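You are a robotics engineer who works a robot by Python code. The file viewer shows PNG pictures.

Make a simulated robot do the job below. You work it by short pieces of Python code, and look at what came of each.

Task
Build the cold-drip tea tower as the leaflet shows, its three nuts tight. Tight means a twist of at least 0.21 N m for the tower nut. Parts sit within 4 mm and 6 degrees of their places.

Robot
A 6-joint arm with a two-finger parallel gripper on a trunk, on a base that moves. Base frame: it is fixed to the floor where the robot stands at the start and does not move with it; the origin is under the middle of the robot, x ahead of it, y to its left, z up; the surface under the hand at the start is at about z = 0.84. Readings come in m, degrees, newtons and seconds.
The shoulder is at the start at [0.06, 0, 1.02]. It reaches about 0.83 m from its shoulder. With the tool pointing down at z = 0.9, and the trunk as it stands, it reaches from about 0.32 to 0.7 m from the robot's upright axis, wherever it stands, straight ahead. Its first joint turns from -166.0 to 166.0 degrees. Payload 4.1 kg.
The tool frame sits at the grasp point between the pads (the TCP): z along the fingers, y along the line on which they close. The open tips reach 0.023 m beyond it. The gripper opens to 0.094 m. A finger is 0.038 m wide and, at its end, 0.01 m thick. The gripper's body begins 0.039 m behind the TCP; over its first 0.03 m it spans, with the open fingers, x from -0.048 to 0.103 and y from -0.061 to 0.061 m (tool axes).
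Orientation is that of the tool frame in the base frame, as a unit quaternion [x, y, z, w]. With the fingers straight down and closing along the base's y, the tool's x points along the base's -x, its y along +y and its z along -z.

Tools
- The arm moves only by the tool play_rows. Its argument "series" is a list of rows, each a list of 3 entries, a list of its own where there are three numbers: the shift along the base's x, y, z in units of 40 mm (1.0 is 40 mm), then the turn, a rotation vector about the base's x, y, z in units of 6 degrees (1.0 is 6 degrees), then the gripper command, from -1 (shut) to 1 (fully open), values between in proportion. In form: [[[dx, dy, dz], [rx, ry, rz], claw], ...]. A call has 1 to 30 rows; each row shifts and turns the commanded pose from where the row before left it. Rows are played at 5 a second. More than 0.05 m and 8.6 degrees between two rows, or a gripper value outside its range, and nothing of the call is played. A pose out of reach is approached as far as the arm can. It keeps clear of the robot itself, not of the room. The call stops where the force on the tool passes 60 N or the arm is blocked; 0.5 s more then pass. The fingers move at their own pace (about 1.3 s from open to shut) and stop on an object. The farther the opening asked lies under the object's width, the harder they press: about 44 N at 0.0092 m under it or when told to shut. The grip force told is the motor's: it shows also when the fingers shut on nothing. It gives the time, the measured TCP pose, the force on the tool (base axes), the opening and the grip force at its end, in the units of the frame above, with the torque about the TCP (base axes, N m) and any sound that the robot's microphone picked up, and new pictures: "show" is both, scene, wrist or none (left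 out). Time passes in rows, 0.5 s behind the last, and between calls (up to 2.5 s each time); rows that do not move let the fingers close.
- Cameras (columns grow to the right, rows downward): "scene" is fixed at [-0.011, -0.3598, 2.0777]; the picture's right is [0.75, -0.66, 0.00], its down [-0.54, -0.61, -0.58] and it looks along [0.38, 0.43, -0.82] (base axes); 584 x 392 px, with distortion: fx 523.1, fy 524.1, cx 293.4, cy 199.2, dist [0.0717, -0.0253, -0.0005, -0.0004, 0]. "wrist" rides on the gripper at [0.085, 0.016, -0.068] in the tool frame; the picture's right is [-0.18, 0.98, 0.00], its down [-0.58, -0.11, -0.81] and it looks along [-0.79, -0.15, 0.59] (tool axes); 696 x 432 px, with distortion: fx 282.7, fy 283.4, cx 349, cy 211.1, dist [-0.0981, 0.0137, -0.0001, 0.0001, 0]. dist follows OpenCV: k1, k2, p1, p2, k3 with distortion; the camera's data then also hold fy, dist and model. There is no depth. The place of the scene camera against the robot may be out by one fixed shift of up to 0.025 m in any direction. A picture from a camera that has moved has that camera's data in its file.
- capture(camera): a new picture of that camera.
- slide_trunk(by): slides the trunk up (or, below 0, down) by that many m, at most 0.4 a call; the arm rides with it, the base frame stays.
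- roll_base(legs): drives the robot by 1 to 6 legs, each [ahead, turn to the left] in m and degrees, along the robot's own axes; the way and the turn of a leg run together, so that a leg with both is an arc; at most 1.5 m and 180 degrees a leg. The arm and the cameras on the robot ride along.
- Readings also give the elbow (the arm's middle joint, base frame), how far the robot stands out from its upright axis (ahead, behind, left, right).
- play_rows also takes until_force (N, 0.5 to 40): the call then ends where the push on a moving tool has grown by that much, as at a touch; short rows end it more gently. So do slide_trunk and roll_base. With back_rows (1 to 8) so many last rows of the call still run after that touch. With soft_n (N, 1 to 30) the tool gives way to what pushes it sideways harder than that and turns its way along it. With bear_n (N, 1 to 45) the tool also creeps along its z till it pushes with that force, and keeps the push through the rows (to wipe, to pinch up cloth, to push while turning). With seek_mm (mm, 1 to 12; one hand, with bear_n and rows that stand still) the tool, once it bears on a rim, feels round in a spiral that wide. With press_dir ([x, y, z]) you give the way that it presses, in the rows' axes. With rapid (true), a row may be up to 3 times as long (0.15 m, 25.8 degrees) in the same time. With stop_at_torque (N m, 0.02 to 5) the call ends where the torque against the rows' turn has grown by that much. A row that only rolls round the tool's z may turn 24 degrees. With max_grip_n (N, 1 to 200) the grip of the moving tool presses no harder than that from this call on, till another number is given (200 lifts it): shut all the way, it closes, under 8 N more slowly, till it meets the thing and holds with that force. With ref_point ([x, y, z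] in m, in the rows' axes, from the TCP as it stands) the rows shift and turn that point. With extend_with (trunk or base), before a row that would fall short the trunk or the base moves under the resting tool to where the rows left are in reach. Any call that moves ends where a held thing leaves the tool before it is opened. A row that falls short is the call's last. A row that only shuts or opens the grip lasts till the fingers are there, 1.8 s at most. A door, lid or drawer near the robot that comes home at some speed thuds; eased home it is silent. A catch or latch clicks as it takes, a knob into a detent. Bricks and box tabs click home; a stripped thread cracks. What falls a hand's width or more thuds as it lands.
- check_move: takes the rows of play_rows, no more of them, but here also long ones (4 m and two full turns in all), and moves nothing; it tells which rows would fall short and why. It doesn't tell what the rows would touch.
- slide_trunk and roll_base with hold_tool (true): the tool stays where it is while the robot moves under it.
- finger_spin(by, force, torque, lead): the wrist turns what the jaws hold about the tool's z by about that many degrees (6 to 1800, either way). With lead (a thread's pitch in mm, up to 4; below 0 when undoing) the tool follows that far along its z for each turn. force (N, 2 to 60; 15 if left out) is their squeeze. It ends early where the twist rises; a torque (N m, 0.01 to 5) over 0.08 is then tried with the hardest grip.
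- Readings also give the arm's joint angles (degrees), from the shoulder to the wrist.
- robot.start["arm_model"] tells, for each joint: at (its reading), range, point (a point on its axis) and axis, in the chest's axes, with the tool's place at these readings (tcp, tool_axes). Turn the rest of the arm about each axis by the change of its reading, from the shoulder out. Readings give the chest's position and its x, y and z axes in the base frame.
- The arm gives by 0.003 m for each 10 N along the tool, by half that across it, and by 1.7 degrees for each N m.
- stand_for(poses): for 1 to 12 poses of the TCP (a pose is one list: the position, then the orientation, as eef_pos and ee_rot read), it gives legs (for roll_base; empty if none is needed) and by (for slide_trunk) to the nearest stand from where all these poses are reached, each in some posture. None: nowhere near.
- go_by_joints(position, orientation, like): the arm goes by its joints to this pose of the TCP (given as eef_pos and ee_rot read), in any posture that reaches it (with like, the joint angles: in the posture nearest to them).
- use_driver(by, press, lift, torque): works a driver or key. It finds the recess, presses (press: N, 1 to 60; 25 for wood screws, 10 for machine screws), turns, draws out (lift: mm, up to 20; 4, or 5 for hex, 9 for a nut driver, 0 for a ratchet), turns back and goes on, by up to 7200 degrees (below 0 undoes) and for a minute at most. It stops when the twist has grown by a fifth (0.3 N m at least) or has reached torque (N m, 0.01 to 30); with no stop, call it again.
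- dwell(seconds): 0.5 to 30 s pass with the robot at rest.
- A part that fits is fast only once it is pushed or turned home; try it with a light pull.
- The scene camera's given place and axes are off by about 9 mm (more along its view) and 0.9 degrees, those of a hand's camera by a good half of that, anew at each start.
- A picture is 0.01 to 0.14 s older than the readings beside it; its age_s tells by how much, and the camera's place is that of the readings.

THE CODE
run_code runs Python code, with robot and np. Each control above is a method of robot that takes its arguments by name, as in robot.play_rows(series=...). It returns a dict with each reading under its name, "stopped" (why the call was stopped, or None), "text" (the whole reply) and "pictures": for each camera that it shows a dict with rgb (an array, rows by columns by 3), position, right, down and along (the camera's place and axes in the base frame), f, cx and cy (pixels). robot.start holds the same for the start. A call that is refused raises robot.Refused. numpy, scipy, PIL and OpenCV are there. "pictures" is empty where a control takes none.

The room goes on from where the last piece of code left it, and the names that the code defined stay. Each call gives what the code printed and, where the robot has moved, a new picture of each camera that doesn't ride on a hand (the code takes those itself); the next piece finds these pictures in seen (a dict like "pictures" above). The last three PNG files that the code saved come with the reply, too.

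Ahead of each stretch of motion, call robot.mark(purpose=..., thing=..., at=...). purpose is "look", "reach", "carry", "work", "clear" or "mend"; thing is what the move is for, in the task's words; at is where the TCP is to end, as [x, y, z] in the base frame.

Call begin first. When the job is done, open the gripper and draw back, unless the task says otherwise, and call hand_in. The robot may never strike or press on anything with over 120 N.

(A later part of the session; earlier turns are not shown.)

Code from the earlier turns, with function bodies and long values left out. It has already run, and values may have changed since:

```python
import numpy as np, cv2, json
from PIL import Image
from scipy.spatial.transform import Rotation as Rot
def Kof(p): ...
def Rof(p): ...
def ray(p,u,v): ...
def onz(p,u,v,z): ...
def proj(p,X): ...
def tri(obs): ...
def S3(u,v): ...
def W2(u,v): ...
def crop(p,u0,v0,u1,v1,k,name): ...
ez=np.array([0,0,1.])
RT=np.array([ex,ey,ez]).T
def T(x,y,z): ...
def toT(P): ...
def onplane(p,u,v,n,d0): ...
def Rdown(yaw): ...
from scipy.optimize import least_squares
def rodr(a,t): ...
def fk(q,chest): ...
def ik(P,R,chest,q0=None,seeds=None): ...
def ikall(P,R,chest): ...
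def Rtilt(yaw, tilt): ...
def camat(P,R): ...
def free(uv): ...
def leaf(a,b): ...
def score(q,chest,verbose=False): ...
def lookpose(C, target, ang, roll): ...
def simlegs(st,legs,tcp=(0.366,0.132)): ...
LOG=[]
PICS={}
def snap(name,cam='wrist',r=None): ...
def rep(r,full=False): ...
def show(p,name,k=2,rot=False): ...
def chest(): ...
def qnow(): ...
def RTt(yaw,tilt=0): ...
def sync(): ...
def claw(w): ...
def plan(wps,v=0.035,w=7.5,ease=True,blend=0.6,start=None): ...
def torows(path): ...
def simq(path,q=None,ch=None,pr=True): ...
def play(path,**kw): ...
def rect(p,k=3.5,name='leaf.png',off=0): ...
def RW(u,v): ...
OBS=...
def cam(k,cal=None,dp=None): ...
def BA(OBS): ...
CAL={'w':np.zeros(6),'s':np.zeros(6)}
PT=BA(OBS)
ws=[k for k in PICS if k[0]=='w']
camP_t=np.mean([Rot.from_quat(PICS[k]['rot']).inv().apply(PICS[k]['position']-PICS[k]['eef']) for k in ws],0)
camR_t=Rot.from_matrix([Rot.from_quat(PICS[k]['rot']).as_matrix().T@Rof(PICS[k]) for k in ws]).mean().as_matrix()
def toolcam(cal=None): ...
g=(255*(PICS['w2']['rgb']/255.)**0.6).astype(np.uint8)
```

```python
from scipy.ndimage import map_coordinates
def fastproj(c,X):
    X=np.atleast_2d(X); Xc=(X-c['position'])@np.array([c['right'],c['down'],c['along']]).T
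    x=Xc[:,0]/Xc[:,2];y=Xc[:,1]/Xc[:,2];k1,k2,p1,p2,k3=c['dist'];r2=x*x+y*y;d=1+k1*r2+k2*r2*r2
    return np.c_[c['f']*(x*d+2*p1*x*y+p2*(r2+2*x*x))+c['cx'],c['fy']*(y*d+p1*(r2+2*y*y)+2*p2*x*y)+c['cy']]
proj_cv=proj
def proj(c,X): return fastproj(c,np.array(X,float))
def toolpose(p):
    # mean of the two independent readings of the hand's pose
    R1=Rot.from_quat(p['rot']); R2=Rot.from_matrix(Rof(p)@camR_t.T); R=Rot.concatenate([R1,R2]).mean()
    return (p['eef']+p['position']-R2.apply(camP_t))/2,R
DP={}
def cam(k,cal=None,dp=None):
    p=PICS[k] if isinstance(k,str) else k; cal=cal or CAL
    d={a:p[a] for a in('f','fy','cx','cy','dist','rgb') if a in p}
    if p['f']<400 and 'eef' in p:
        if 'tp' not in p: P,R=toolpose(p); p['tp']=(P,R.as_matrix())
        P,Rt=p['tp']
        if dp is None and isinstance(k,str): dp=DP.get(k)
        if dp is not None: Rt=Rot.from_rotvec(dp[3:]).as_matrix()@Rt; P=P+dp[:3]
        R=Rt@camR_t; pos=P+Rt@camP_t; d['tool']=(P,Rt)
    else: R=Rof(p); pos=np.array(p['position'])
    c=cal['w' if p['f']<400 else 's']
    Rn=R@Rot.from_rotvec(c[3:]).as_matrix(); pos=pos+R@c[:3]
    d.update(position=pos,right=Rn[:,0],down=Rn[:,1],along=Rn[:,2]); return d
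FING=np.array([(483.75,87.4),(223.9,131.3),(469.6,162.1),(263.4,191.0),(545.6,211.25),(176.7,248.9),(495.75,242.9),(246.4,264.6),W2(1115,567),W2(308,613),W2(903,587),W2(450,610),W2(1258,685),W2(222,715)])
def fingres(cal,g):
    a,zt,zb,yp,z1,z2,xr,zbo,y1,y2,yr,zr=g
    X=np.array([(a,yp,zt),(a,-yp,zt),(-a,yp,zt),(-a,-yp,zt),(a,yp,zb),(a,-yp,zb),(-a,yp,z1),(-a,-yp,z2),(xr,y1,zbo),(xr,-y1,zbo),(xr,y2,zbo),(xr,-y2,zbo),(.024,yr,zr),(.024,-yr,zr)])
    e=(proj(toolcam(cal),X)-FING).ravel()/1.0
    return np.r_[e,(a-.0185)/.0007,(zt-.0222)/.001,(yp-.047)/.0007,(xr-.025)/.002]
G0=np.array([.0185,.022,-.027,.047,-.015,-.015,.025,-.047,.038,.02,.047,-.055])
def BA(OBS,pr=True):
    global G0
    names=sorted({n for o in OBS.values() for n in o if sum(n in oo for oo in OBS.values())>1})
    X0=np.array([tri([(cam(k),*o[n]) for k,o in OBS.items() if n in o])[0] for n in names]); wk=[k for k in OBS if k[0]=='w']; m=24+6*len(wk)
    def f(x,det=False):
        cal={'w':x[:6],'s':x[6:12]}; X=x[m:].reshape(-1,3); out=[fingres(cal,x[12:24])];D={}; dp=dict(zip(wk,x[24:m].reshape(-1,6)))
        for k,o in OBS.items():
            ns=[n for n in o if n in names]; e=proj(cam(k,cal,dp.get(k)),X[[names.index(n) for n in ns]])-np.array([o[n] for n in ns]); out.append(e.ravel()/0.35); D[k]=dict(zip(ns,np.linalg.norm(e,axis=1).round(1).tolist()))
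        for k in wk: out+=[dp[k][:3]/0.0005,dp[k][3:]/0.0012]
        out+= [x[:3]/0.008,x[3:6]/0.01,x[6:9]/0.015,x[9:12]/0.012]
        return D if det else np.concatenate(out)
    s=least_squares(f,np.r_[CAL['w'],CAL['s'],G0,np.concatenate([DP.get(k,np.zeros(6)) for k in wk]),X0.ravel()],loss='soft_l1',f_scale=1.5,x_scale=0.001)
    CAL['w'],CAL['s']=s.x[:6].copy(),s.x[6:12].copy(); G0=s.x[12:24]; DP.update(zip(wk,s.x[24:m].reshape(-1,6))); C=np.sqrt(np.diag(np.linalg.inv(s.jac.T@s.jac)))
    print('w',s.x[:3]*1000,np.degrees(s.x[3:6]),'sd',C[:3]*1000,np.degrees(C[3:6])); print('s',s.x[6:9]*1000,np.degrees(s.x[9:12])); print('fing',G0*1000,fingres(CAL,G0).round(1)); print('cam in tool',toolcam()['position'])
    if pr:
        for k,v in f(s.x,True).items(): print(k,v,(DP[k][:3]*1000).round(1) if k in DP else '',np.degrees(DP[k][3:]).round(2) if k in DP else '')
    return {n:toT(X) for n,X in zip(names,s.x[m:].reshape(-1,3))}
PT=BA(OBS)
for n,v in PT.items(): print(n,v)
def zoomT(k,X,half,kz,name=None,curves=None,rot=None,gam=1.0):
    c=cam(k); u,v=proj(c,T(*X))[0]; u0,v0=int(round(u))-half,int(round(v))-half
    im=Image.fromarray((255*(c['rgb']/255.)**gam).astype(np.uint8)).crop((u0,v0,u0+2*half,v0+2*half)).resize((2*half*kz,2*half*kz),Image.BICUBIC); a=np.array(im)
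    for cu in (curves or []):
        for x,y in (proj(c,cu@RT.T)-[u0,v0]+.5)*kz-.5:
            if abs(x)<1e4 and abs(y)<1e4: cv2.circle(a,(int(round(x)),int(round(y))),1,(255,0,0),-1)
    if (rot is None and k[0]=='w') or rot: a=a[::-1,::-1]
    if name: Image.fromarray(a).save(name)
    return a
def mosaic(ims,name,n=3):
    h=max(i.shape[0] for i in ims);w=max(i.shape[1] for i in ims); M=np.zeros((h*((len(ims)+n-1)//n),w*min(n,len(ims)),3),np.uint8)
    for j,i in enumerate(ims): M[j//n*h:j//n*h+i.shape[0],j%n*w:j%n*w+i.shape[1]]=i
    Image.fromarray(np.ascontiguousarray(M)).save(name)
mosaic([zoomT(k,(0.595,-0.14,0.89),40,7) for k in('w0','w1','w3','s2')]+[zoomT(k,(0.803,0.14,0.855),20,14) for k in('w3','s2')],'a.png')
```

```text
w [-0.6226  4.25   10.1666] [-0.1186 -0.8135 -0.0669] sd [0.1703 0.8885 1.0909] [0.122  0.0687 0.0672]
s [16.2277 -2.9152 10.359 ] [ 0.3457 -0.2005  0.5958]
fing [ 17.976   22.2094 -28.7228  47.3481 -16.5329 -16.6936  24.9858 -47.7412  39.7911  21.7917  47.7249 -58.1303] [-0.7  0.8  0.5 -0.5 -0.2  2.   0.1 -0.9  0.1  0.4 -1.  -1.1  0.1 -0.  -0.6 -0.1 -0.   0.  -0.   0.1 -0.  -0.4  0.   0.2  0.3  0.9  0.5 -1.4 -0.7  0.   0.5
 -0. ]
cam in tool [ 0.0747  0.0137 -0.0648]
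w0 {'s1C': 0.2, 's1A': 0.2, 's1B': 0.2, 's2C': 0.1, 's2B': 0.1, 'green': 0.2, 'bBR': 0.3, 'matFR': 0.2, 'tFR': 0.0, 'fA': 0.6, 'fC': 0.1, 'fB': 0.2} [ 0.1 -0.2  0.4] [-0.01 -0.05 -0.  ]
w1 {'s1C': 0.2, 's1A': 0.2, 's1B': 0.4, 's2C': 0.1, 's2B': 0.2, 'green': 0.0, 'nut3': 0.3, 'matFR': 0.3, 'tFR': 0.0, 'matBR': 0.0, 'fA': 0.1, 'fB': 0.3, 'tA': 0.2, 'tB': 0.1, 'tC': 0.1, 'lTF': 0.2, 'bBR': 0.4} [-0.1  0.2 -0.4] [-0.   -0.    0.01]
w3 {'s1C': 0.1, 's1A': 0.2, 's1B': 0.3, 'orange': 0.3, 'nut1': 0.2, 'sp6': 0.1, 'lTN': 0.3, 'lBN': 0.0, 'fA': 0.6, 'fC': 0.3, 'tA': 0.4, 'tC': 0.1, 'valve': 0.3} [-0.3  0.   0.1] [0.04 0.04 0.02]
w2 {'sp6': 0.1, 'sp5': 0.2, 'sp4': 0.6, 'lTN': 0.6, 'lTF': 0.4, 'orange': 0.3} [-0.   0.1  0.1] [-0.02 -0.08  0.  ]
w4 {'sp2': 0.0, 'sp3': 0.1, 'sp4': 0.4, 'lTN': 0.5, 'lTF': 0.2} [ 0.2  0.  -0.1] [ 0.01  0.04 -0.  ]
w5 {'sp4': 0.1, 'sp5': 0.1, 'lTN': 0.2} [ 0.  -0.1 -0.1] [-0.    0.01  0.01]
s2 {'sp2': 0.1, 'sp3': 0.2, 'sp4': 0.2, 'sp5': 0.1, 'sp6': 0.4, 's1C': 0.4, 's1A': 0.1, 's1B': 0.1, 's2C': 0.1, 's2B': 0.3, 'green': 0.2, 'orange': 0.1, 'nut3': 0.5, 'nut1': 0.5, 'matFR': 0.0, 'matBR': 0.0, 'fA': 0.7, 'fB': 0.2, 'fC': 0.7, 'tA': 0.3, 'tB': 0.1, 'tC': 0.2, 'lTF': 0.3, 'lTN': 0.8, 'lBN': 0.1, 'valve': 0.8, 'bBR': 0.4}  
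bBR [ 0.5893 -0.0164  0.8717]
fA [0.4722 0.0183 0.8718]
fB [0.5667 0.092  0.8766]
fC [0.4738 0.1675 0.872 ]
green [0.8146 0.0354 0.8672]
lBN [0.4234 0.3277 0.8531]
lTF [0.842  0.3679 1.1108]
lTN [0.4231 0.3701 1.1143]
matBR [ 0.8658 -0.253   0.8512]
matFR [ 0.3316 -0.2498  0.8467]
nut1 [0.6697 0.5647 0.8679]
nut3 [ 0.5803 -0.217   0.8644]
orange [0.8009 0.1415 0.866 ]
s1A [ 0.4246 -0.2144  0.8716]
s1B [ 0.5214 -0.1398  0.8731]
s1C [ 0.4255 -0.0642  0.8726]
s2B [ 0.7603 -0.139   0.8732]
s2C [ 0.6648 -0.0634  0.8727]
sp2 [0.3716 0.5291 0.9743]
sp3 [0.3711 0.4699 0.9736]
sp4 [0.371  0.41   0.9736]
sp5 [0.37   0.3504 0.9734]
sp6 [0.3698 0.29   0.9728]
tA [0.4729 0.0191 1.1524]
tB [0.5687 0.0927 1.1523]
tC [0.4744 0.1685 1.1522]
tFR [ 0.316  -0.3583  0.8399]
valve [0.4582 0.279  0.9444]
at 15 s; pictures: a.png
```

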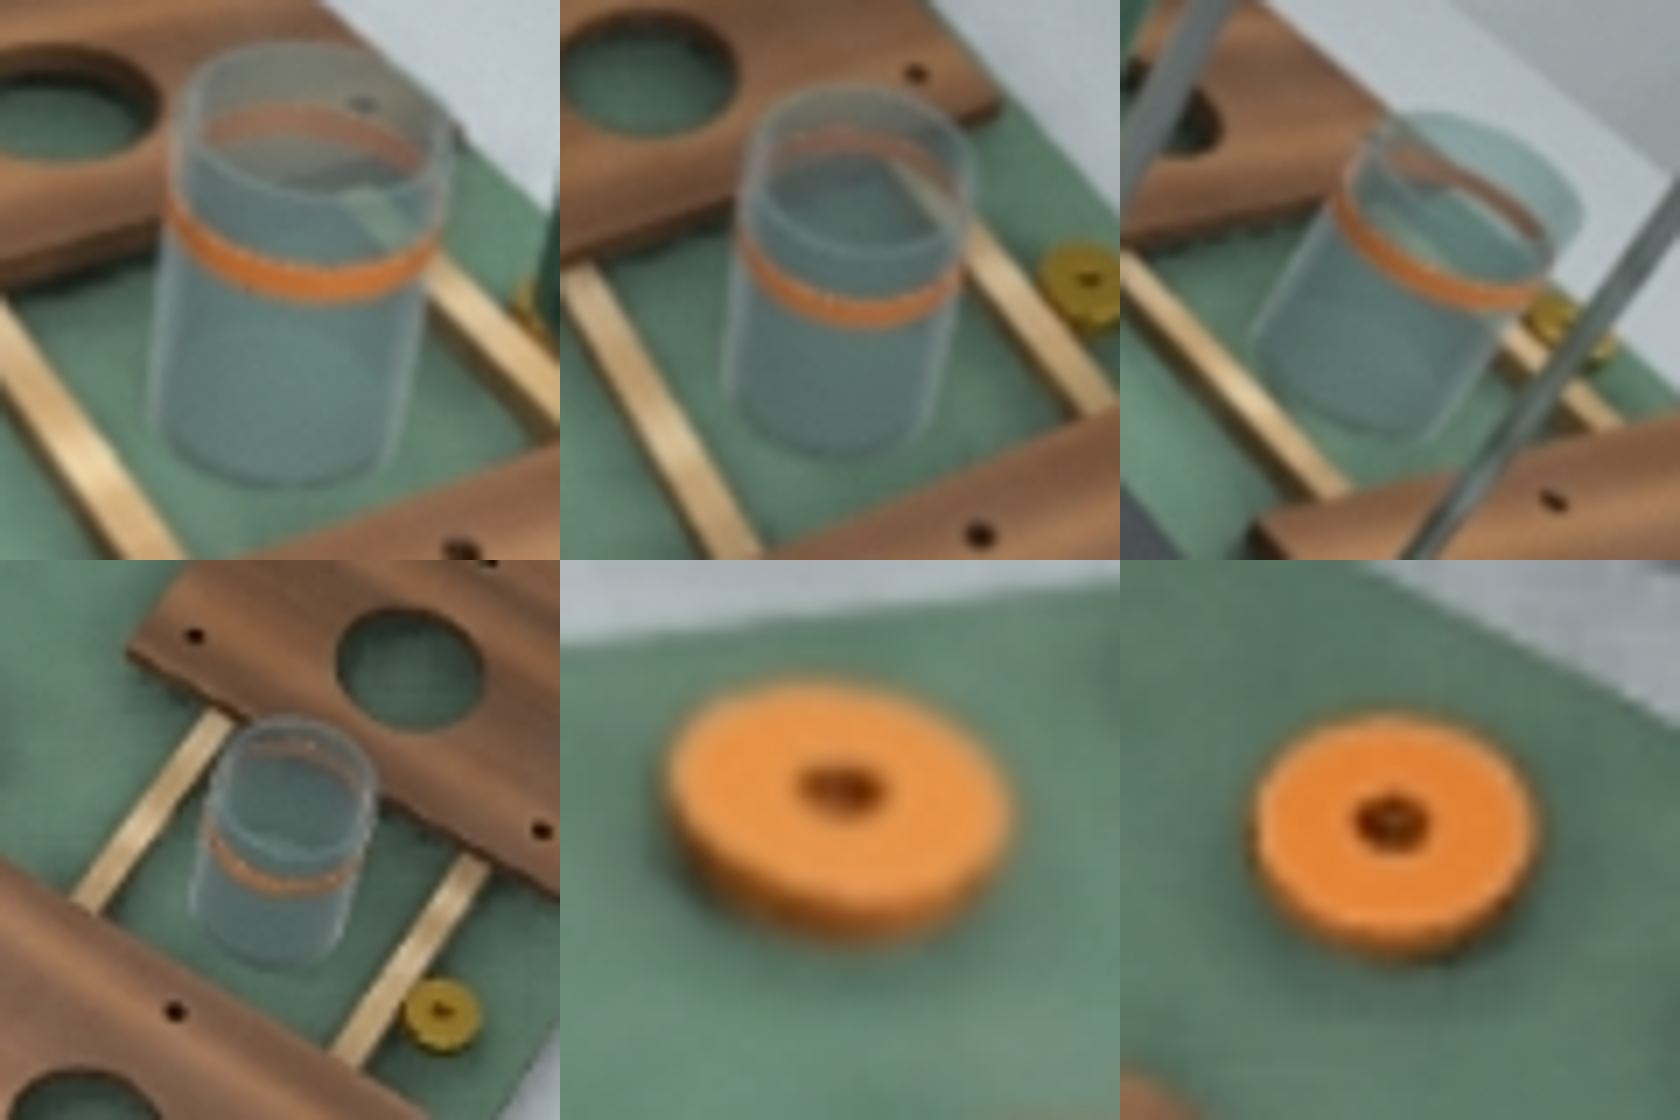

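```python
for k in PICS: PICS[k].setdefault('w',0.094)
_snap=snap
def snap(name,cam='wrist',r=None):
    c=_snap(name,cam,r); c['w']=LOG[-1]['gripper_width']; return c
def handmask(w):
    m=np.zeros((432,696),np.uint8); c=toolcam()
    cv2.fillPoly(m,[(np.array([(286,541),(1166,467),(1264,690),(1336,864),(164,864),(216,715)])/2).astype(np.int32)],1)
    for s in(1,-1):
        for (y0,y1,z0,z1) in [(0,.0095,0,.023),(0,.014,-.03,.007),(0.003,.016,-.04,-.028)]:
            X=np.array([(x,s*(w/2+y),z) for x in(-.0195,.0195) for y in(y0,y1) for z in(z0,z1)])
            cv2.fillConvexPoly(m,cv2.convexHull(proj(c,X).round().astype(np.int32)),1)
    return cv2.dilate(m,np.ones((7,7),np.uint8))
def circ(x,y,z,r,C=None,side=None,n=36,span=80):
    if side is None: a=np.linspace(0,2*np.pi,n,endpoint=False)
    else: a=np.arctan2(C[1]-y,C[0]-x)+(np.pi if side=='far' else 0)+np.radians(np.linspace(-span,span,n//2))
    return np.c_[x+r*np.cos(a),y+r*np.sin(a),z+0*a],np.c_[-np.sin(a),np.cos(a),0*a]
def seg(A,B,n=15):
    A=np.array(A,float);B=np.array(B,float);t=np.linspace(.06,.94,n)[:,None]; return A+(B-A)*t,np.tile((B-A)/np.linalg.norm(B-A),(n,1))
def sil(A,B,r,C,n=12):
    A=np.array(A,float);B=np.array(B,float);u=(B-A)/np.linalg.norm(B-A);d=C-A;d=d-u*(d@u);D=np.linalg.norm(d);d/=D;s=np.cross(u,d);c=r/D
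    return [seg(A+r*(c*d+k*np.sqrt(1-c*c)*s),B+r*(c*d+k*np.sqrt(1-c*c)*s),n) for k in(1,-1)]
def measure(c,X,Tn,W,mask=None,gmin=3):
    Xb=X@RT.T; uv=proj(c,Xb); t=proj(c,Xb+1e-4*Tn@RT.T)-uv; t/=np.linalg.norm(t,axis=1)[:,None]+1e-12; n=np.c_[-t[:,1],t[:,0]]
    H,Wd=c['rgb'].shape[:2]; Xc=(Xb-c['position'])@np.array([c['right'],c['down'],c['along']]).T
    ok=(uv[:,0]>3)&(uv[:,0]<Wd-4)&(uv[:,1]>3)&(uv[:,1]<H-4)&(Xc[:,2]>0.02)&(np.hypot(Xc[:,0],Xc[:,1])<1.9*Xc[:,2])
    if mask is not None: ok&=mask[np.clip(uv[:,1].round(),0,H-1).astype(int),np.clip(uv[:,0].round(),0,Wd-1).astype(int)]==0
    s=np.arange(-W-.5,W+.51,.25); im=c['rgb'].astype(np.float32); prof=0
    for a in(-.8,0,.8):
        q=(uv[:,None]+n[:,None]*s[None,:,None]+a*t[:,None]); q=np.clip(np.nan_to_num(q),-5,1000).astype(np.float32)
        prof=prof+cv2.remap(im,q[...,0],q[...,1],cv2.INTER_CUBIC,borderMode=cv2.BORDER_REPLICATE)/3
    g=np.linalg.norm(prof[:,4:]-prof[:,:-4],axis=2); s=s[2:-2]
    pk=np.zeros_like(g,bool); pk[:,1:-1]=(g[:,1:-1]>=g[:,:-2])&(g[:,1:-1]>g[:,2:])
    sc=pk*np.sqrt(g)*np.exp(-.5*(s/(0.7*W))**2); i=np.clip(sc.argmax(1),1,len(s)-2); j=np.arange(len(i))
    d=s[i]+.25*.5*(g[j,i-1]-g[j,i+1])/np.minimum(g[j,i-1]-2*g[j,i]+g[j,i+1],-1e-6)
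    ok&=(sc.max(1)>0)&(g[j,i]>gmin)
    return np.nan_to_num(uv+n*np.clip(d,-W,W)[:,None]),np.nan_to_num(n),ok*np.clip(g[j,i]/25,0.2,1)
def efit(model,p0,pics,free=None,prior=None,Ws=(3,2,1.5),dps=(),calib=False,pts=None,pr=True,gmin=3,dsd=(0.0005,0.0012)):
    p=dict(p0); free=list(free or p0.keys()); prior=prior or {}; nf=len(free); dps=list(dps)
    x=np.r_[[p[k] for k in free],np.concatenate([DP.get(k,np.zeros(6)) for k in dps]+[np.zeros(0)]),np.r_[CAL['w'],CAL['s'],G0] if calib else []]
    def unp(x):
        q=dict(p);q.update(zip(free,x[:nf])); dp=dict(zip(dps,x[nf:nf+6*len(dps)].reshape(-1,6))); y=x[nf+6*len(dps):]
        return q,dp,({'w':y[:6],'s':y[6:12]} if calib else CAL),y[12:]
    def cur(q,k,c):
        cs=model(q,k,toT(c['position'])) if model.__code__.co_argcount==3 else model(q,k,toT(c['position']),c)
        return (np.vstack([a for a,b in cs]),np.vstack([b for a,b in cs])) if cs else (np.zeros((0,3)),np.zeros((0,3)))
    masks={k:handmask(PICS[k]['w']) if k[0]=='w' else None for k in pics}
    for W in Ws:
        q,dp,cal,g=unp(x); M={}
        for k in pics:
            c=cam(k,cal,dp.get(k)); X,Tn=cur(q,k,c)
            if len(X): M[k]=measure(c,X,Tn,W,masks[k],gmin)
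        def f(x,det=False):
            q,dp,cal,g=unp(x); out=[];D={}
            for k in M:
                c=cam(k,cal,dp.get(k)); X,_=cur(q,k,c); m,n,w=M[k]; ok=w>0
                e=((proj(c,X[ok]@RT.T)-m[ok])*n[ok]).sum(1); out.append(e*w[ok]/0.3); D[k]=(int(ok.sum()),round(float(np.median(np.abs(e))),2) if ok.any() else None)
            if det: return D
            for (k,Xf,uv) in (pts or []): out.append((proj(cam(k,cal,dp.get(k)),T(*Xf(q)))[0]-uv)/0.4)
            ne=sum(len(o) for o in out)
            o=np.concatenate(out); o=np.sign(o)*np.sqrt(2*np.log1p(o*o/2))
            ex_=[[(q[k]-m)/s for k,(m,s) in prior.items()],(x[:nf]-np.array([p0[k] for k in free]))/0.05]
            for k in dps: ex_+=[dp[k][:3]/dsd[0]*2,dp[k][3:]/dsd[1]*2]
            if calib: ex_+=[fingres(cal,g)*2,cal['w'][:3]/0.008,cal['s'][:3]/0.015]
            return np.concatenate([o]+[np.array(a,float) for a in ex_])
        s=least_squares(f,x,x_scale=0.001,max_nfev=15); x=s.x
    q,dp,cal,g=unp(x); DP.update({k:v.copy() for k,v in dp.items()})
    if calib: CAL.update({k:v.copy() for k,v in cal.items()}); globals()['G0']=g.copy(); print('cal',CAL['w'][:3]*1000,np.degrees(CAL['w'][3:]),CAL['s'][:3]*1000,np.degrees(CAL['s'][3:]),'camtool',toolcam()['position'])
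    sd=np.sqrt(np.diag(np.linalg.pinv(s.jac.T@s.jac)))
    if pr:
        print(' '.join('%s=%.1f(%.1f)'%(k,q[k]*1000,e*1000) for k,e in zip(free,sd))); print('  ',f(x,True))
        for k in dps: print('   dp',k,(toT(DP[k][:3])*1000).round(2),np.degrees(toT(DP[k][3:])).round(2))
    return q
def ov(model,q,k,X,half,kz,**kw):
    c=cam(k); cs=model(q,k,toT(c['position'])) if model.__code__.co_argcount==3 else model(q,k,toT(c['position']),c)
    return zoomT(k,X,half,kz,curves=[a for a,b in cs],**kw)
def loc(q,pre,u,v,z):
    a=q[pre+'a'];return np.array([q[pre+'x']+u*np.cos(a)-v*np.sin(a),q[pre+'y']+u*np.sin(a)+v*np.cos(a),z])
def holes(q): return {'A':(-q['hf'],-q['hy']),'C':(-q['hf'],q['hy']),'B':(q['hb'],0)}
def m_shelf(q,pre,C,z=None):
    z=q['sz'] if z is None else z; L=lambda u,v:loc(q,pre,u,v,z); cs=[circ(*L(0,0),q['R'])]
    cs+=[circ(*L(*h),q['rh'],n=10) for h in holes(q).values()]
    f,b,w=-q['sf'],q['sb'],q['sw']
    cs+=[seg(L(f,-w),L(f,w)),seg(L(b,-w),L(b,w)),seg(L(f,w),L(b,w)),seg(L(f,-w),L(b,-w))]
    return cs
def m_tower(q,C,z0=None):
    cs=[]
    for h in holes(q).values(): cs+=sil(loc(q,'t',*h,z0 or q['bz']+.01),loc(q,'t',*h,q['tz']-.02),q['rr'],C,20)
    return cs
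def m_base(q,C):
    L=lambda u,v:loc(q,'t',u,v,q['bz']); f,b,w=-q['bf'],q['bb'],q['bw']
    return [seg(L(f,-w),L(f,w)),seg(L(b,-w),L(b,w)),seg(L(f,w),L(b,w)),seg(L(f,-w),L(b,-w)),circ(*L(0,0)[:2],q['bz']+q['gh'],q['go'],C,'far'),circ(*L(0,0)[:2],q['bz']+q['gh'],q['gi'],C,'near')]
def m_all(q,k,C): return m_tower(q,C)+m_base(q,C)+m_shelf(q,'1',C)+m_shelf(q,'2',C)
for n,k,a in [('ring','w1',(839,77)),('ring','w0',(877,168))]: print(n,toT(onz(cam(k),*W2(*a),0.872)))
for a in [(1053,888),(1192,686),(922,877),(1121,998),(1200,877),(1007,765),(706,716),(905,841),(1011,706),(819,592),(859,707)]: print(a,toT(onz(cam('s2'),*S3(*a),0.872)))
```

```text
ring [0.5083 0.0935 0.872 ]
ring [0.5075 0.0948 0.872 ]
(1053, 888) [ 0.4589 -0.1394  0.872 ]
(1192, 686) [ 0.6987 -0.1387  0.872 ]
(922, 877) [ 0.405  -0.0451  0.872 ]
(1121, 998) [ 0.4095 -0.2321  0.872 ]
(1200, 877) [ 0.5373 -0.2336  0.872 ]
(1007, 765) [ 0.5351 -0.0461  0.872 ]
(706, 716) [0.424  0.2008 0.872 ]
(905, 841) [ 0.4241 -0.0147  0.872 ]
(1011, 706) [ 0.5879 -0.0167  0.872 ]
(819, 592) [0.5909 0.199  0.872 ]
(859, 707) [0.5094 0.0942 0.872 ]
at 15 s; pictures: none, as the robot has not moved
```

```python
Q={'tx':.5082,'ty':.0935,'ta':-.008,'hf':.035,'hy':.075,'hb':.061,'bz':.872,'tz':1.152,'rr':.003,'bf':.085,'bb':.081,'bw':.108,'gh':.004,'go':.0375,'gi':.031,
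   '1x':.4595,'1y':-.1394,'1a':-.005,'2x':.699,'2y':-.1387,'2a':-.005,'sz':.8727,'R':.029,'rh':.0042,'sf':.053,'sb':.077,'sw':.094}
pts=[(k,(lambda q,h=h:loc(q,'t',*holes(q)[h],q['tz'])),np.array(OBS[k]['t'+h])) for k in OBS for h in 'ABC' if 't'+h in OBS[k]]
Q=efit(m_all,Q,['w0','w1','w3','s2'],dps=['w0','w1','w3'],pts=pts,Ws=(3,2,1.5,1.2))
mosaic([ov(m_all,Q,'w0',(.5,-.02,.87),130,4),ov(m_all,Q,'w3',(.5,.05,.9),130,4)],'a.png'); mosaic([ov(m_all,Q,'s2',(.55,0,.87),120,5)],'b.png')
```

```text
tx=507.9(0.1) ty=94.0(0.1) ta=-8.9(0.5) hf=34.8(0.1) hy=75.0(0.0) hb=61.9(0.1) bz=870.8(0.3) tz=1152.0(0.3) rr=2.9(0.0) bf=84.1(0.1) bb=84.2(0.2) bw=109.4(0.1) gh=5.5(0.3) go=35.3(0.1) gi=30.8(0.1) 1x=459.9(0.1) 1y=-139.0(0.1) 1a=-7.5(0.7) 2x=700.5(0.2) 2y=-138.4(0.1) 2a=-7.3(1.2) sz=870.7(0.2) R=28.8(0.0) rh=3.5(0.0) sf=54.9(0.1) sb=79.8(0.1) sw=94.8(0.1)
   {'w0': (401, 0.11), 'w1': (430, 0.12), 'w3': (335, 0.11), 's2': (466, 0.14)}
   dp w0 [-0.21  0.22  0.53] [0.14 0.02 0.02]
   dp w1 [-0.41  0.54 -0.  ] [0.12 0.02 0.04]
   dp w3 [-0.16  0.21 -0.38] [0.11 0.04 0.  ]
at 15 s; pictures: b.png
```

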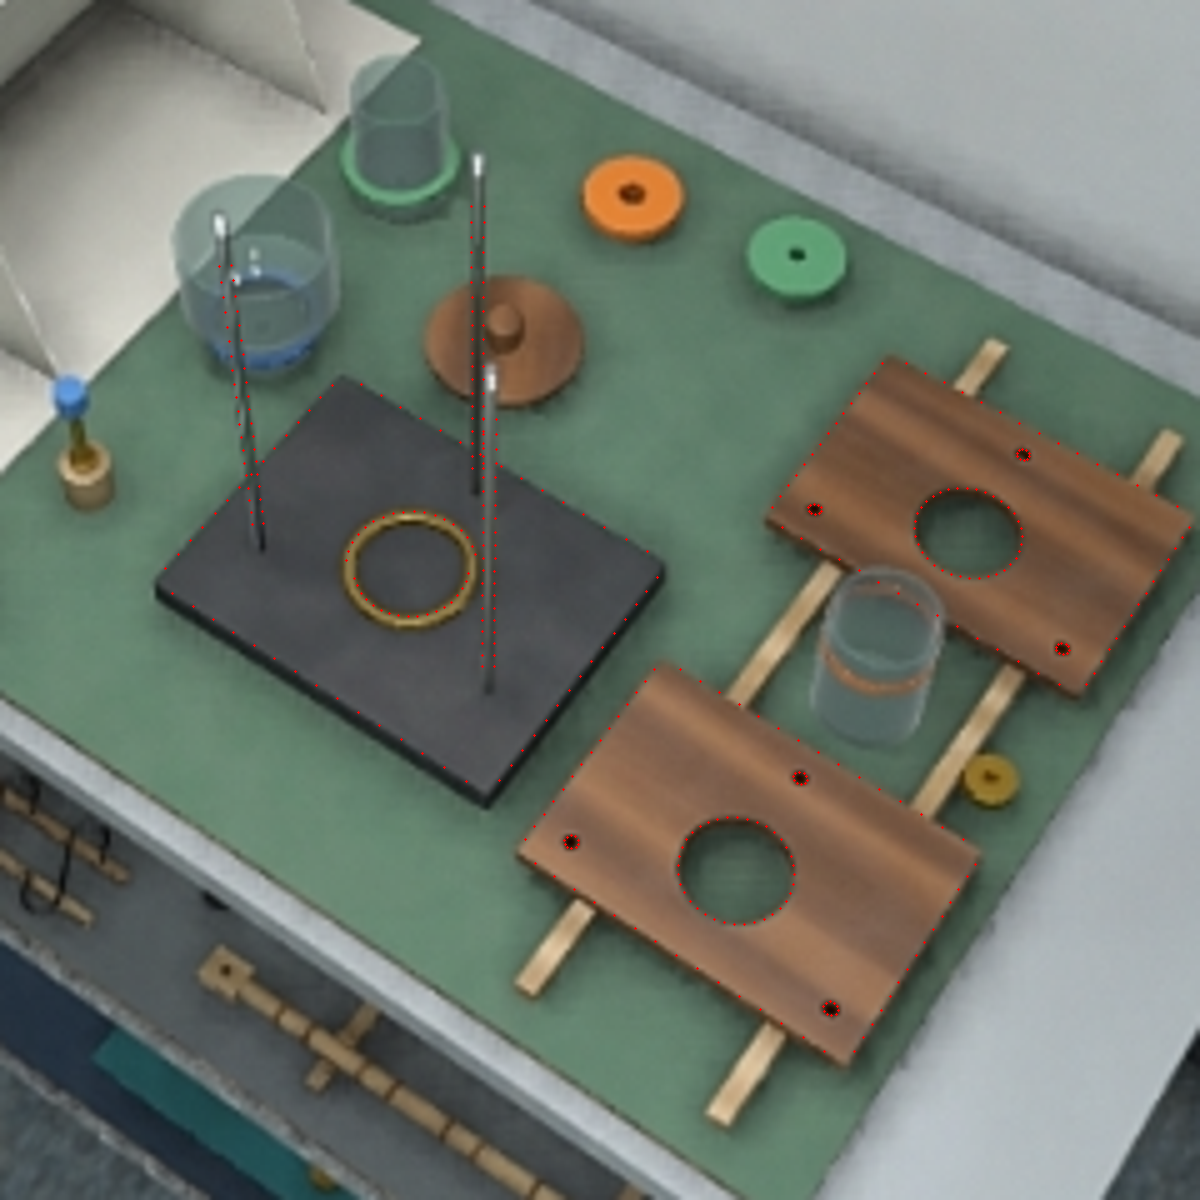

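```python
def m_sp(q,k,C,which=range(1,7)):
    cs=[]
    for i in which:
        x,y=q['p%dx'%i],q['p%dy'%i]
        if k in('w4','w5') and i in ((5,6) if k=='w4' else (1,2,3,6)): continue
        if k=='w3' and i!=6: continue
        if k in('w0','w1'): continue
        cs+=sil((x,y,q['mz']+(.01 if k!='w5' else .07)),(x,y,q['pz']-.005),q['pr'],C,14)+[circ(x,y,q['pz'],q['pr'],C,'far',n=14),circ(x,y,q['pz'],q['pb'],n=8)]
    return cs
def m_mat(q,k,C):
    if k in('w4',): return []
    L=lambda u,v:loc(q,'m',u,v,q['mz']); cs=[]
    if k in('w0','w1','s2','w3','w2'): cs+=[seg(L(0,0),L(0,q['ml']),40)] if k!='w3' else [seg(L(0,0),L(0,.3),20)]
    if k in('w0','w1','s2'): cs+=[seg(L(0,0),L(q['mw'],0),25),seg(L(q['mw'],0),L(q['mw'],.5),25)]
    if k in('w3','s2'): cs+=[seg(L(0,q['ml']),L(q['mw'],q['ml']),25)]
    return cs
def m_all2(q,k,C): return (m_all(q,k,C) if k in('w0','w1','w3','s2') else [])+m_sp(q,k,C)+m_mat(q,k,C)
Q.update(mx=.331,my=-.251,ma=-.008,mz=.846,ml=.88,mw=.54,pz=.973,pr=.008,pb=.0036,lx0=.423,lx1=.843,ly0=.370,ly1=.367,lz=1.113)
for i in range(1,7): Q['p%dx'%i]=.372-.0005*i; Q['p%dy'%i]=.59-.06*(i-1)
pts+=[(k,(lambda q,j=j:(q['lx'+j],q['ly'+j],q['lz'])),np.array(OBS[k][n])) for k in OBS for n,j in(('lTN','0'),('lTF','1')) if n in OBS[k]]
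WK=['w0','w1','w2','w3','w4','w5']
Q=efit(m_all2,Q,WK+['s2'],dps=WK,pts=pts,calib=True,Ws=(2.5,1.5,1.2))
mosaic([zoomT(k,(0.735,.27,0.89),35,8,gam=.8) for k in('w1','w3','s2')]+[zoomT(k,(0.585,0.27,0.9),40,7) for k in('w1','w3','s2')],'a.png')
mosaic([zoomT(k,(0.458,.279,0.9),35,8) for k in('w2','w3','s2')]+[zoomT(k,(0.81,0.585,0.88),20,14) for k in('w3','s2')]+[zoomT('w5',(0.8,0.57,0.92),20,14)],'b.png')
```

```text
cal [-0.8066  4.6761  9.1949] [-0.0114 -0.6992  0.01  ] [14.0184  2.6538 13.9796] [ 0.557  -0.1156  0.5188] camtool [ 0.0753  0.0136 -0.0657]
tx=507.5(0.3) ty=94.1(0.2) ta=-8.3(0.7) hf=34.8(0.1) hy=75.0(0.1) hb=61.9(0.1) bz=870.9(0.7) tz=1152.4(0.7) rr=2.9(0.0) bf=84.1(0.1) bb=84.3(0.2) bw=109.5(0.1) gh=5.5(0.3) go=35.3(0.1) gi=30.8(0.1) 1x=459.5(0.3) 1y=-138.7(0.3) 1a=-6.7(0.8) 2x=700.0(0.5) 2y=-137.9(0.4) 2a=-6.8(1.3) sz=871.1(0.7) R=28.7(0.0) rh=3.5(0.0) sf=54.9(0.1) sb=79.7(0.1) sw=94.7(0.1) mx=330.2(0.3) my=-250.4(0.4) ma=-4.4(0.6) mz=847.6(0.7) ml=880.3(0.7) mw=541.0(0.5) pz=972.5(0.6) pr=7.7(0.0) pb=3.3(0.1) lx0=422.5(0.4) lx1=841.6(0.7) ly0=368.8(0.5) ly1=369.4(0.6) lz=1113.1(0.6) p1x=371.7(0.4) p1y=589.9(0.5) p2x=371.2(0.3) p2y=530.0(0.3) p3x=371.0(0.3) p3y=469.6(0.3) p4x=370.3(0.3) p4y=409.7(0.2) p5x=369.8(0.3) p5y=349.7(0.2) p6x=369.7(0.3) p6y=289.7(0.2)
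   {'w0': (426, 0.11), 'w1': (474, 0.11), 'w2': (145, 0.17), 'w3': (360, 0.11), 'w4': (100, 0.33), 'w5': (78, 0.14), 's2': (833, 0.12)}
   dp w0 [-0.04 -0.07  0.17] [0.01 0.   0.02]
   dp w1 [-0.19  0.14 -0.15] [0.01 0.   0.04]
   dp w2 [ 0.02 -0.14  0.24] [-0.03 -0.04 -0.02]
   dp w3 [-0.14  0.23 -0.08] [ 0.01  0.   -0.01]
   dp w4 [ 0.22 -0.01 -0.16] [ 0.01 -0.02 -0.01]
   dp w5 [ 0.14 -0.14 -0.01] [-0.    0.    0.02]
at 15 s; pictures: a.png, b.png
```

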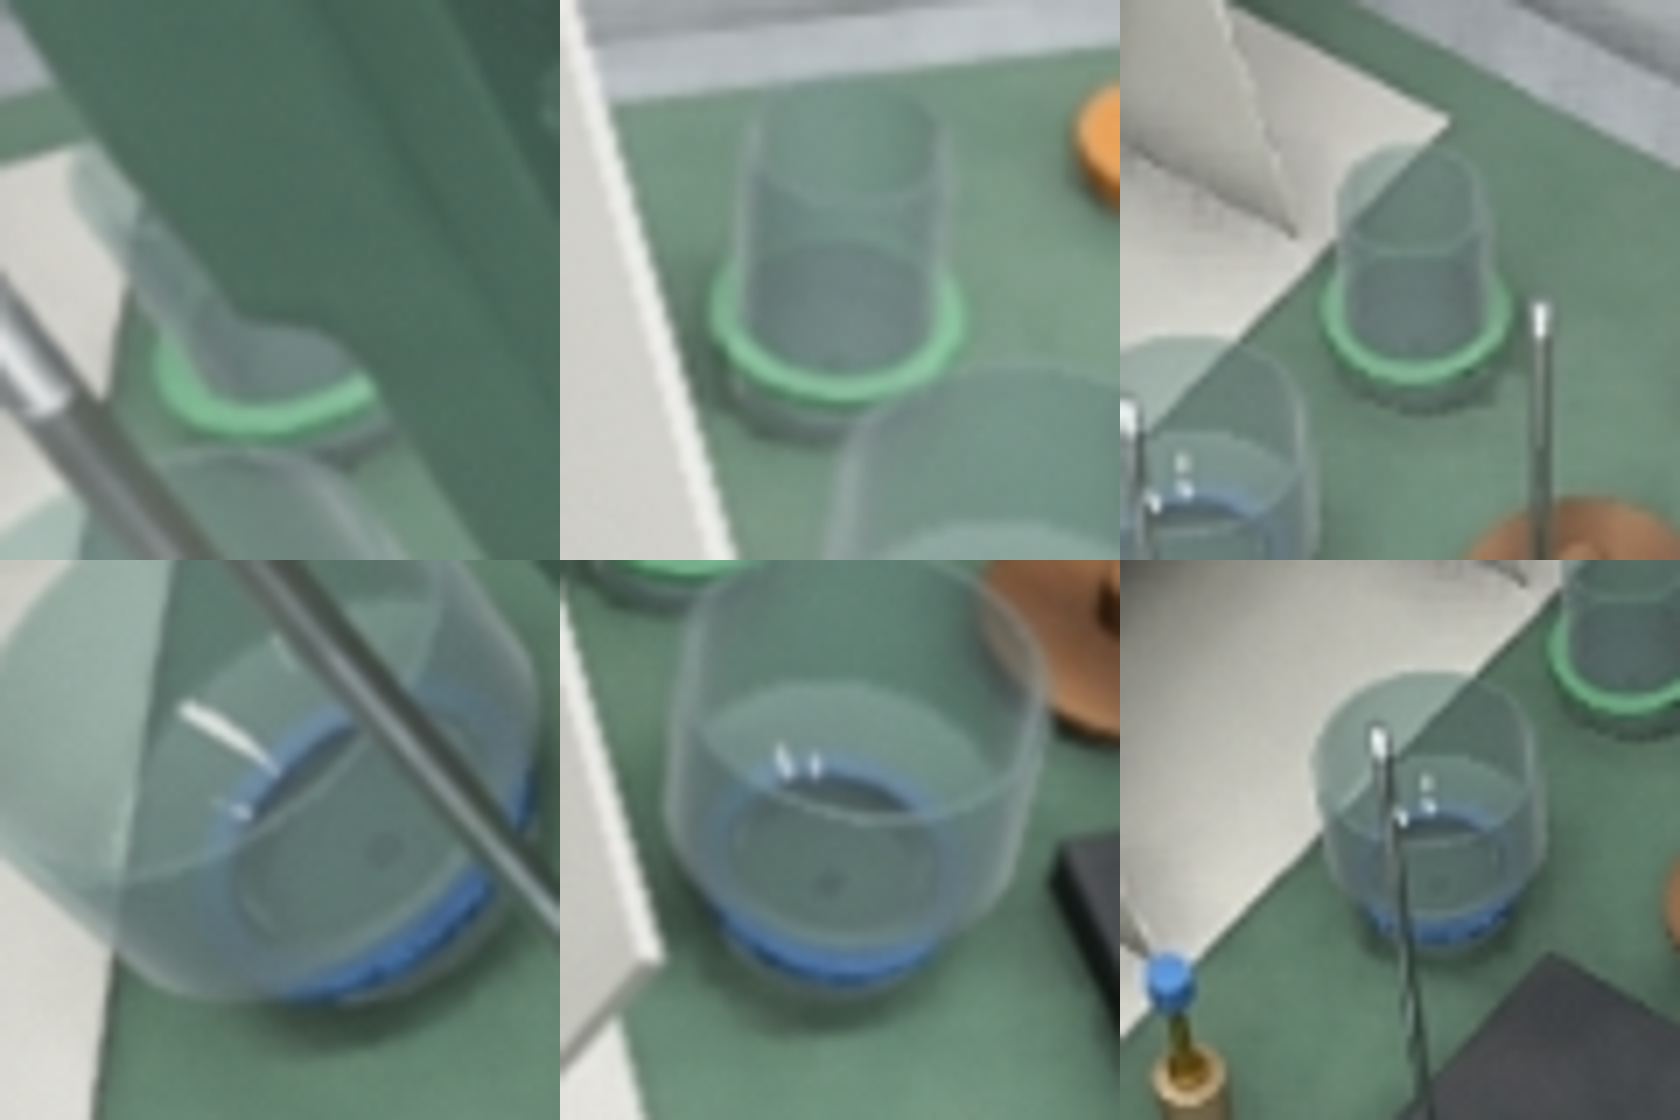

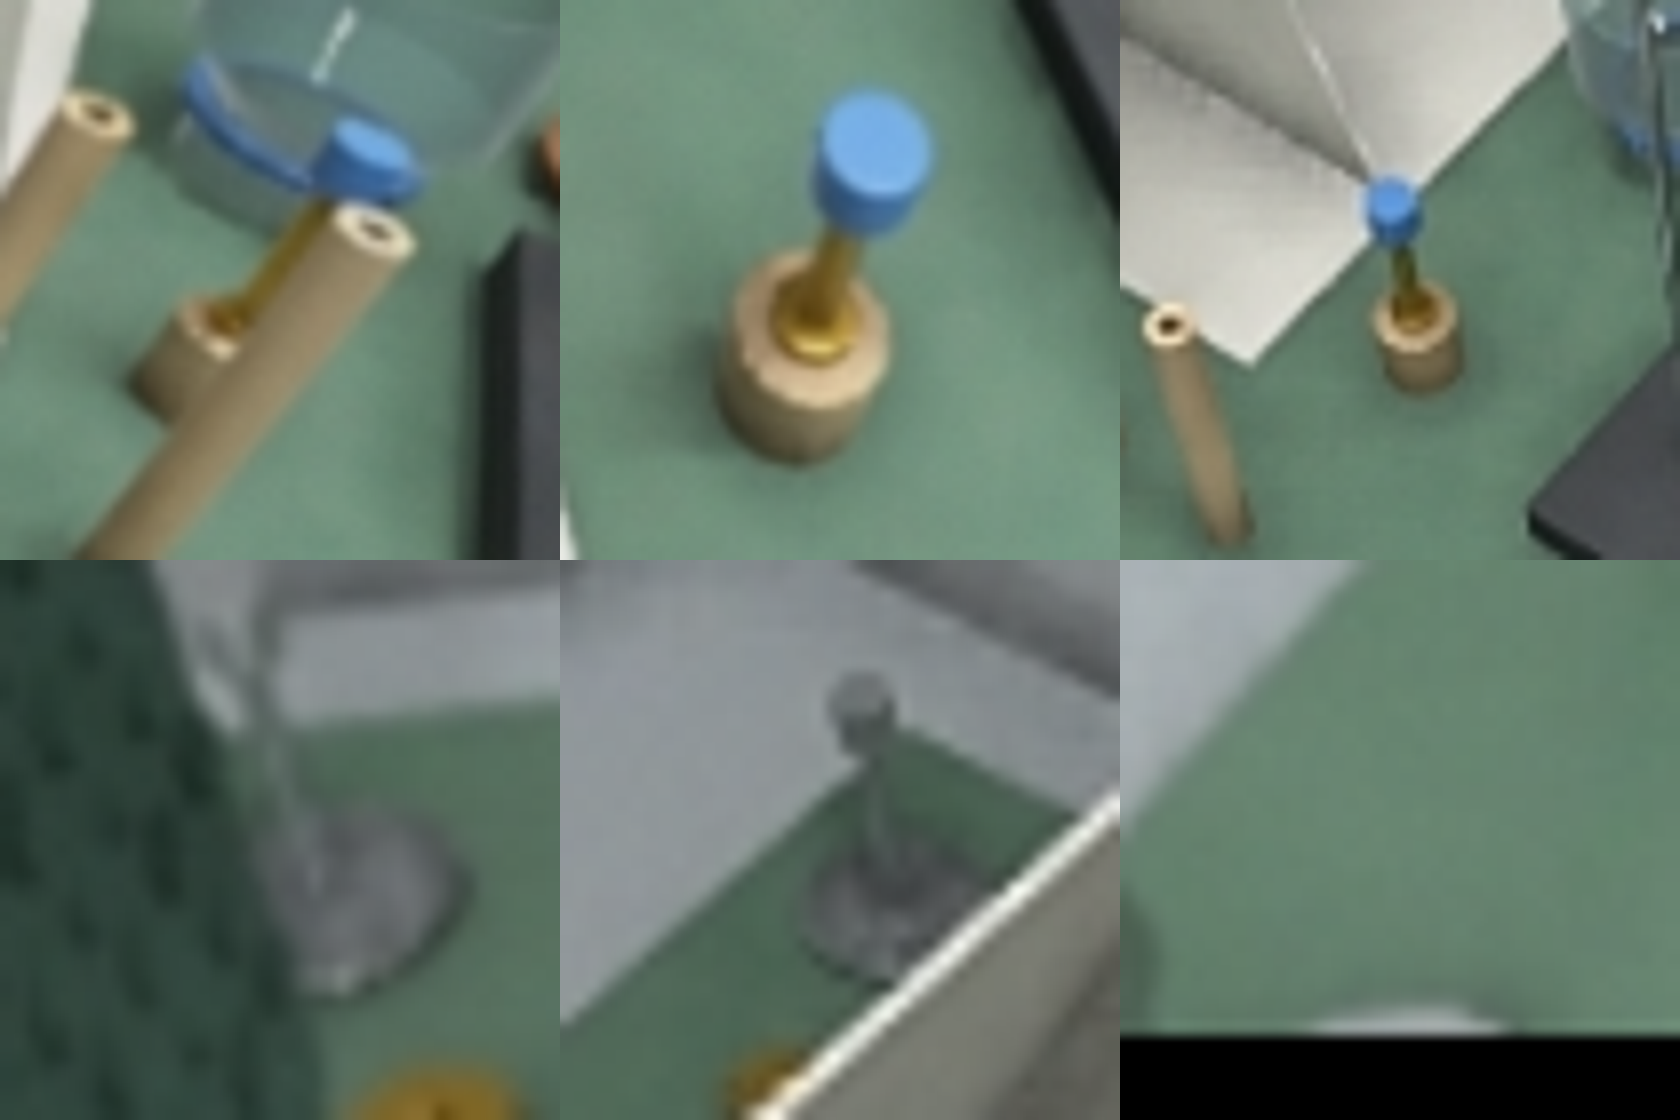

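```python
MZ=Q['mz']
def m_car(q,k,C):
    x,y=q['x'],q['y']
    return sil((x,y,MZ+.006),(x,y,q['h']-.003),q['r'],C)+[circ(x,y,q['h'],q['r'],C,'far'),circ(x,y,q['b0'],q['r']+.0003,C,'near',span=70),circ(x,y,q['b1'],q['r']+.0003,C,'near',span=70),circ(x,y,MZ+.0005,q['r']-.001,C,'near',span=50)]
for n,k,a in [('car',('w1','s2'),[W2(609,307),S3(1143,737)])]: print(toT(tri([(cam(kk),*aa) for kk,aa in zip(k,a)])[0]))
CAR=efit(m_car,dict(x=.581,y=-.139,h=.94,r=.03,b0=.915,b1=.922),['w0','w1','w3','s2'],Ws=(4,3,2,1.5))
def m_disc(q,k,C): return [circ(q['x'],q['y'],q['h'],q['r']),circ(q['x'],q['y'],q['h'],q['ri'],n=10)]
OL=efit(m_disc,dict(x=.802,y=.1415,h=.864,r=.03,ri=.007),['w2','w3','s2'],Ws=(2,1.2,1))
GL=efit(m_disc,dict(x=.818,y=.036,h=.864,r=.03,ri=.004),['w0','w1','s2'],Ws=(2,1.2,1))
mosaic([ov(m_car,CAR,k,(0.585,-0.14,0.89),40,7) for k in('w0','w1','s2')]+[ov(m_disc,OL,'w3',(0.803,0.14,0.855),20,14),ov(m_disc,GL,'w0',(0.818,0.036,0.855),20,14),zoomT('w2',(0.803,0.14,0.855),20,14)],'a.png')
```

```text
[ 0.5929 -0.1392  0.9264]
x=582.2(0.1) y=-138.4(0.1) h=937.3(0.2) r=33.4(0.1) b0=921.8(0.3) b1=927.4(0.2)
   {'w0': (62, 0.35), 'w1': (72, 0.36), 'w3': (75, 0.41), 's2': (82, 0.34)}
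x=801.4(0.3) y=141.4(0.1) h=864.1(0.2) r=29.5(0.1) ri=7.3(0.2)
   {'w2': (46, 0.32), 'w3': (46, 0.27), 's2': (46, 0.12)}
x=815.9(0.4) y=36.7(0.1) h=865.9(0.3) r=28.7(0.1) ri=4.4(0.2)
   {'w0': (46, 0.16), 'w1': (46, 0.11), 's2': (46, 0.09)}
at 15 s; pictures: a.png
```

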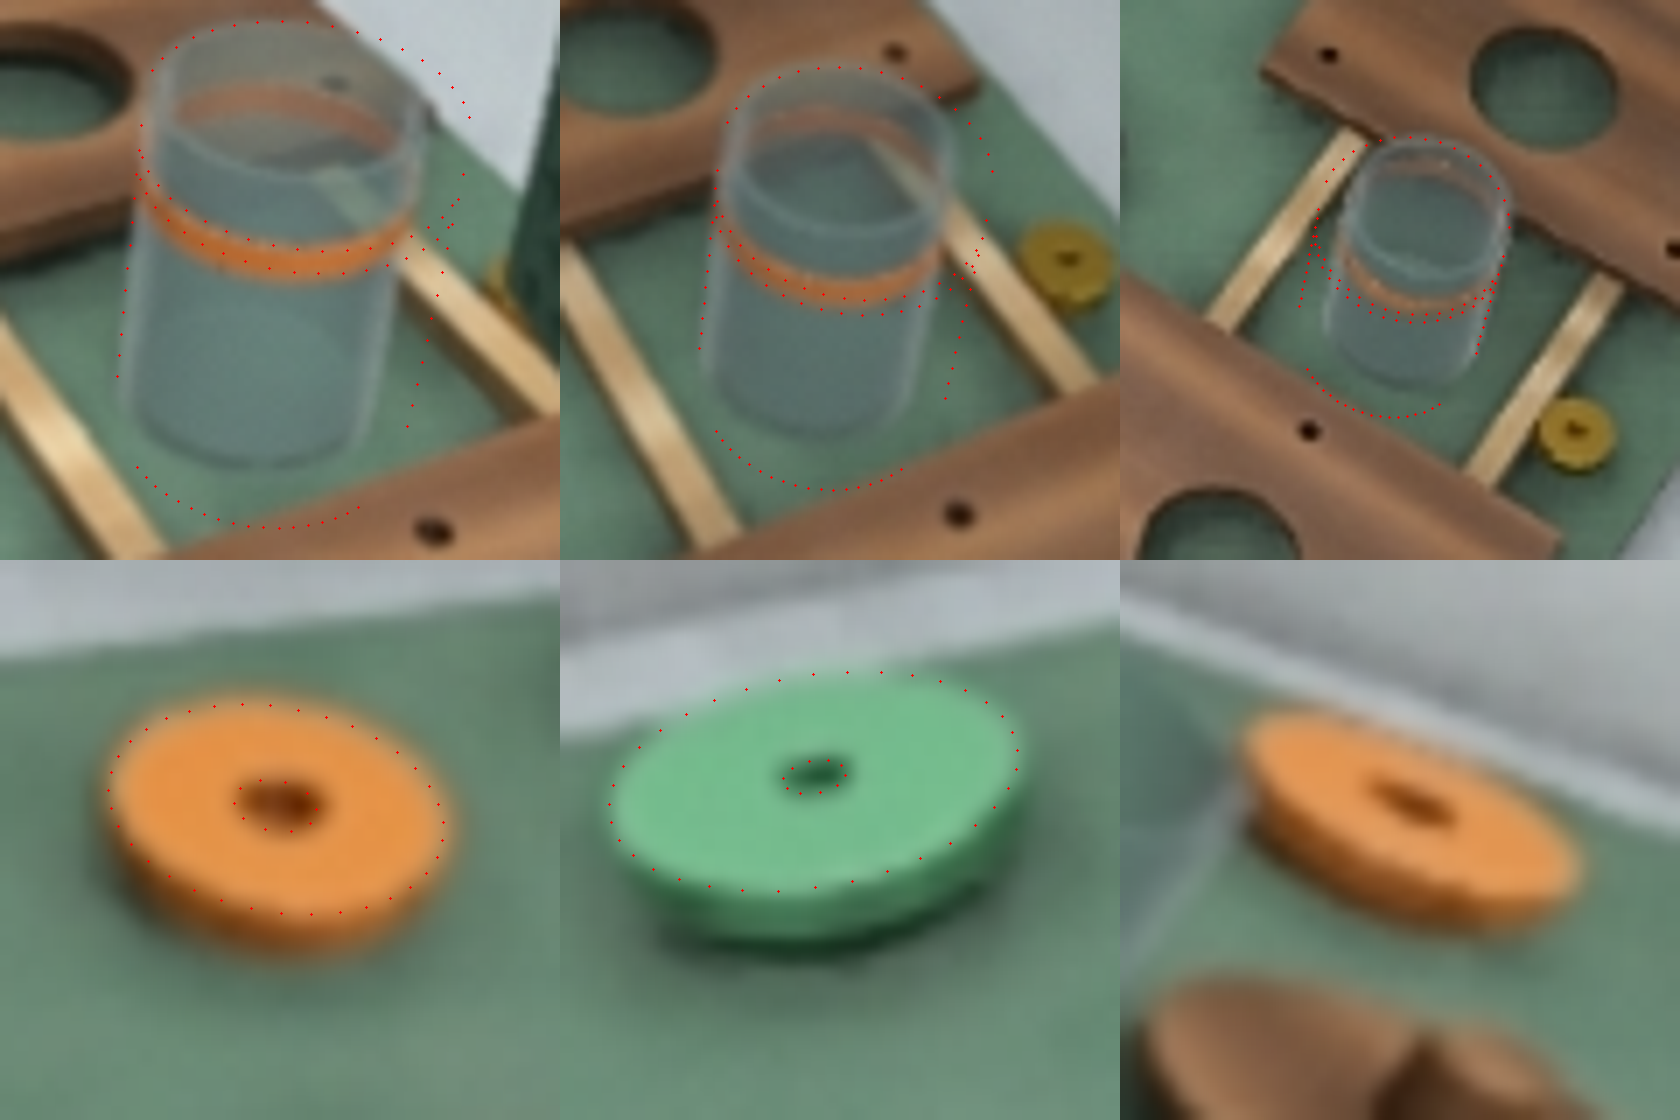

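```python
CAR=efit(m_car,dict(x=.593,y=-.1385,h=.929,r=.03,b0=.909,b1=.915),['w0','w1','w3','s2'],Ws=(2,1.5,1.2))
print(toT(tri([(cam('w3'),*W2(652,388)),(cam('s2'),*S3(849,423))])[0]),toT(tri([(cam('w3'),*W2(654,348)),(cam('s2'),*S3(852,466))])[0]),toT(tri([(cam('w3'),*W2(604,294)),(cam('s2'),*S3(763,509))])[0]))
def m_tea(q,k,C):
    x,y=q['x'],q['y']
    return sil((x,y,q['f']+.012),(x,y,q['h']-.003),q['r'],C)+[circ(x,y,q['h'],q['r'],C,'far'),circ(x,y,q['f']-.002,q['rf'],C,'near',span=100),circ(x,y,q['f'],q['r'],C,'near',span=70),circ(x,y,MZ+.0005,q['r']-.001,C,'near',span=40)]
TEA=efit(m_tea,dict(x=.737,y=.268,h=.935,r=.0275,f=.868,rf=.035),['w3','s2'],Ws=(2.5,1.5,1.2))
mosaic([ov(m_car,CAR,k,(0.59,-0.14,0.89),40,7) for k in('w0','w1','s2')]+[ov(m_tea,TEA,k,(0.735,.27,0.89),28,10) for k in('w3','s2')]+[zoomT('w2',(0.735,.27,0.89),28,10)],'a.png')
```

```text
x=591.4(0.1) y=-140.2(0.1) h=933.9(0.2) r=29.8(0.1) b0=909.5(0.2) b1=918.9(0.2)
   {'w0': (86, 0.21), 'w1': (91, 0.25), 'w3': (80, 0.2), 's2': (93, 0.23)}
[0.7376 0.2687 0.9258] [0.7377 0.2666 0.8661] [0.5976 0.2657 0.9375]
x=737.5(0.2) y=266.5(0.1) h=932.6(0.4) r=29.9(0.1) f=869.8(0.4) rf=30.3(0.3)
   {'w3': (76, 0.35), 's2': (88, 0.28)}
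at 15 s; pictures: a.png
```

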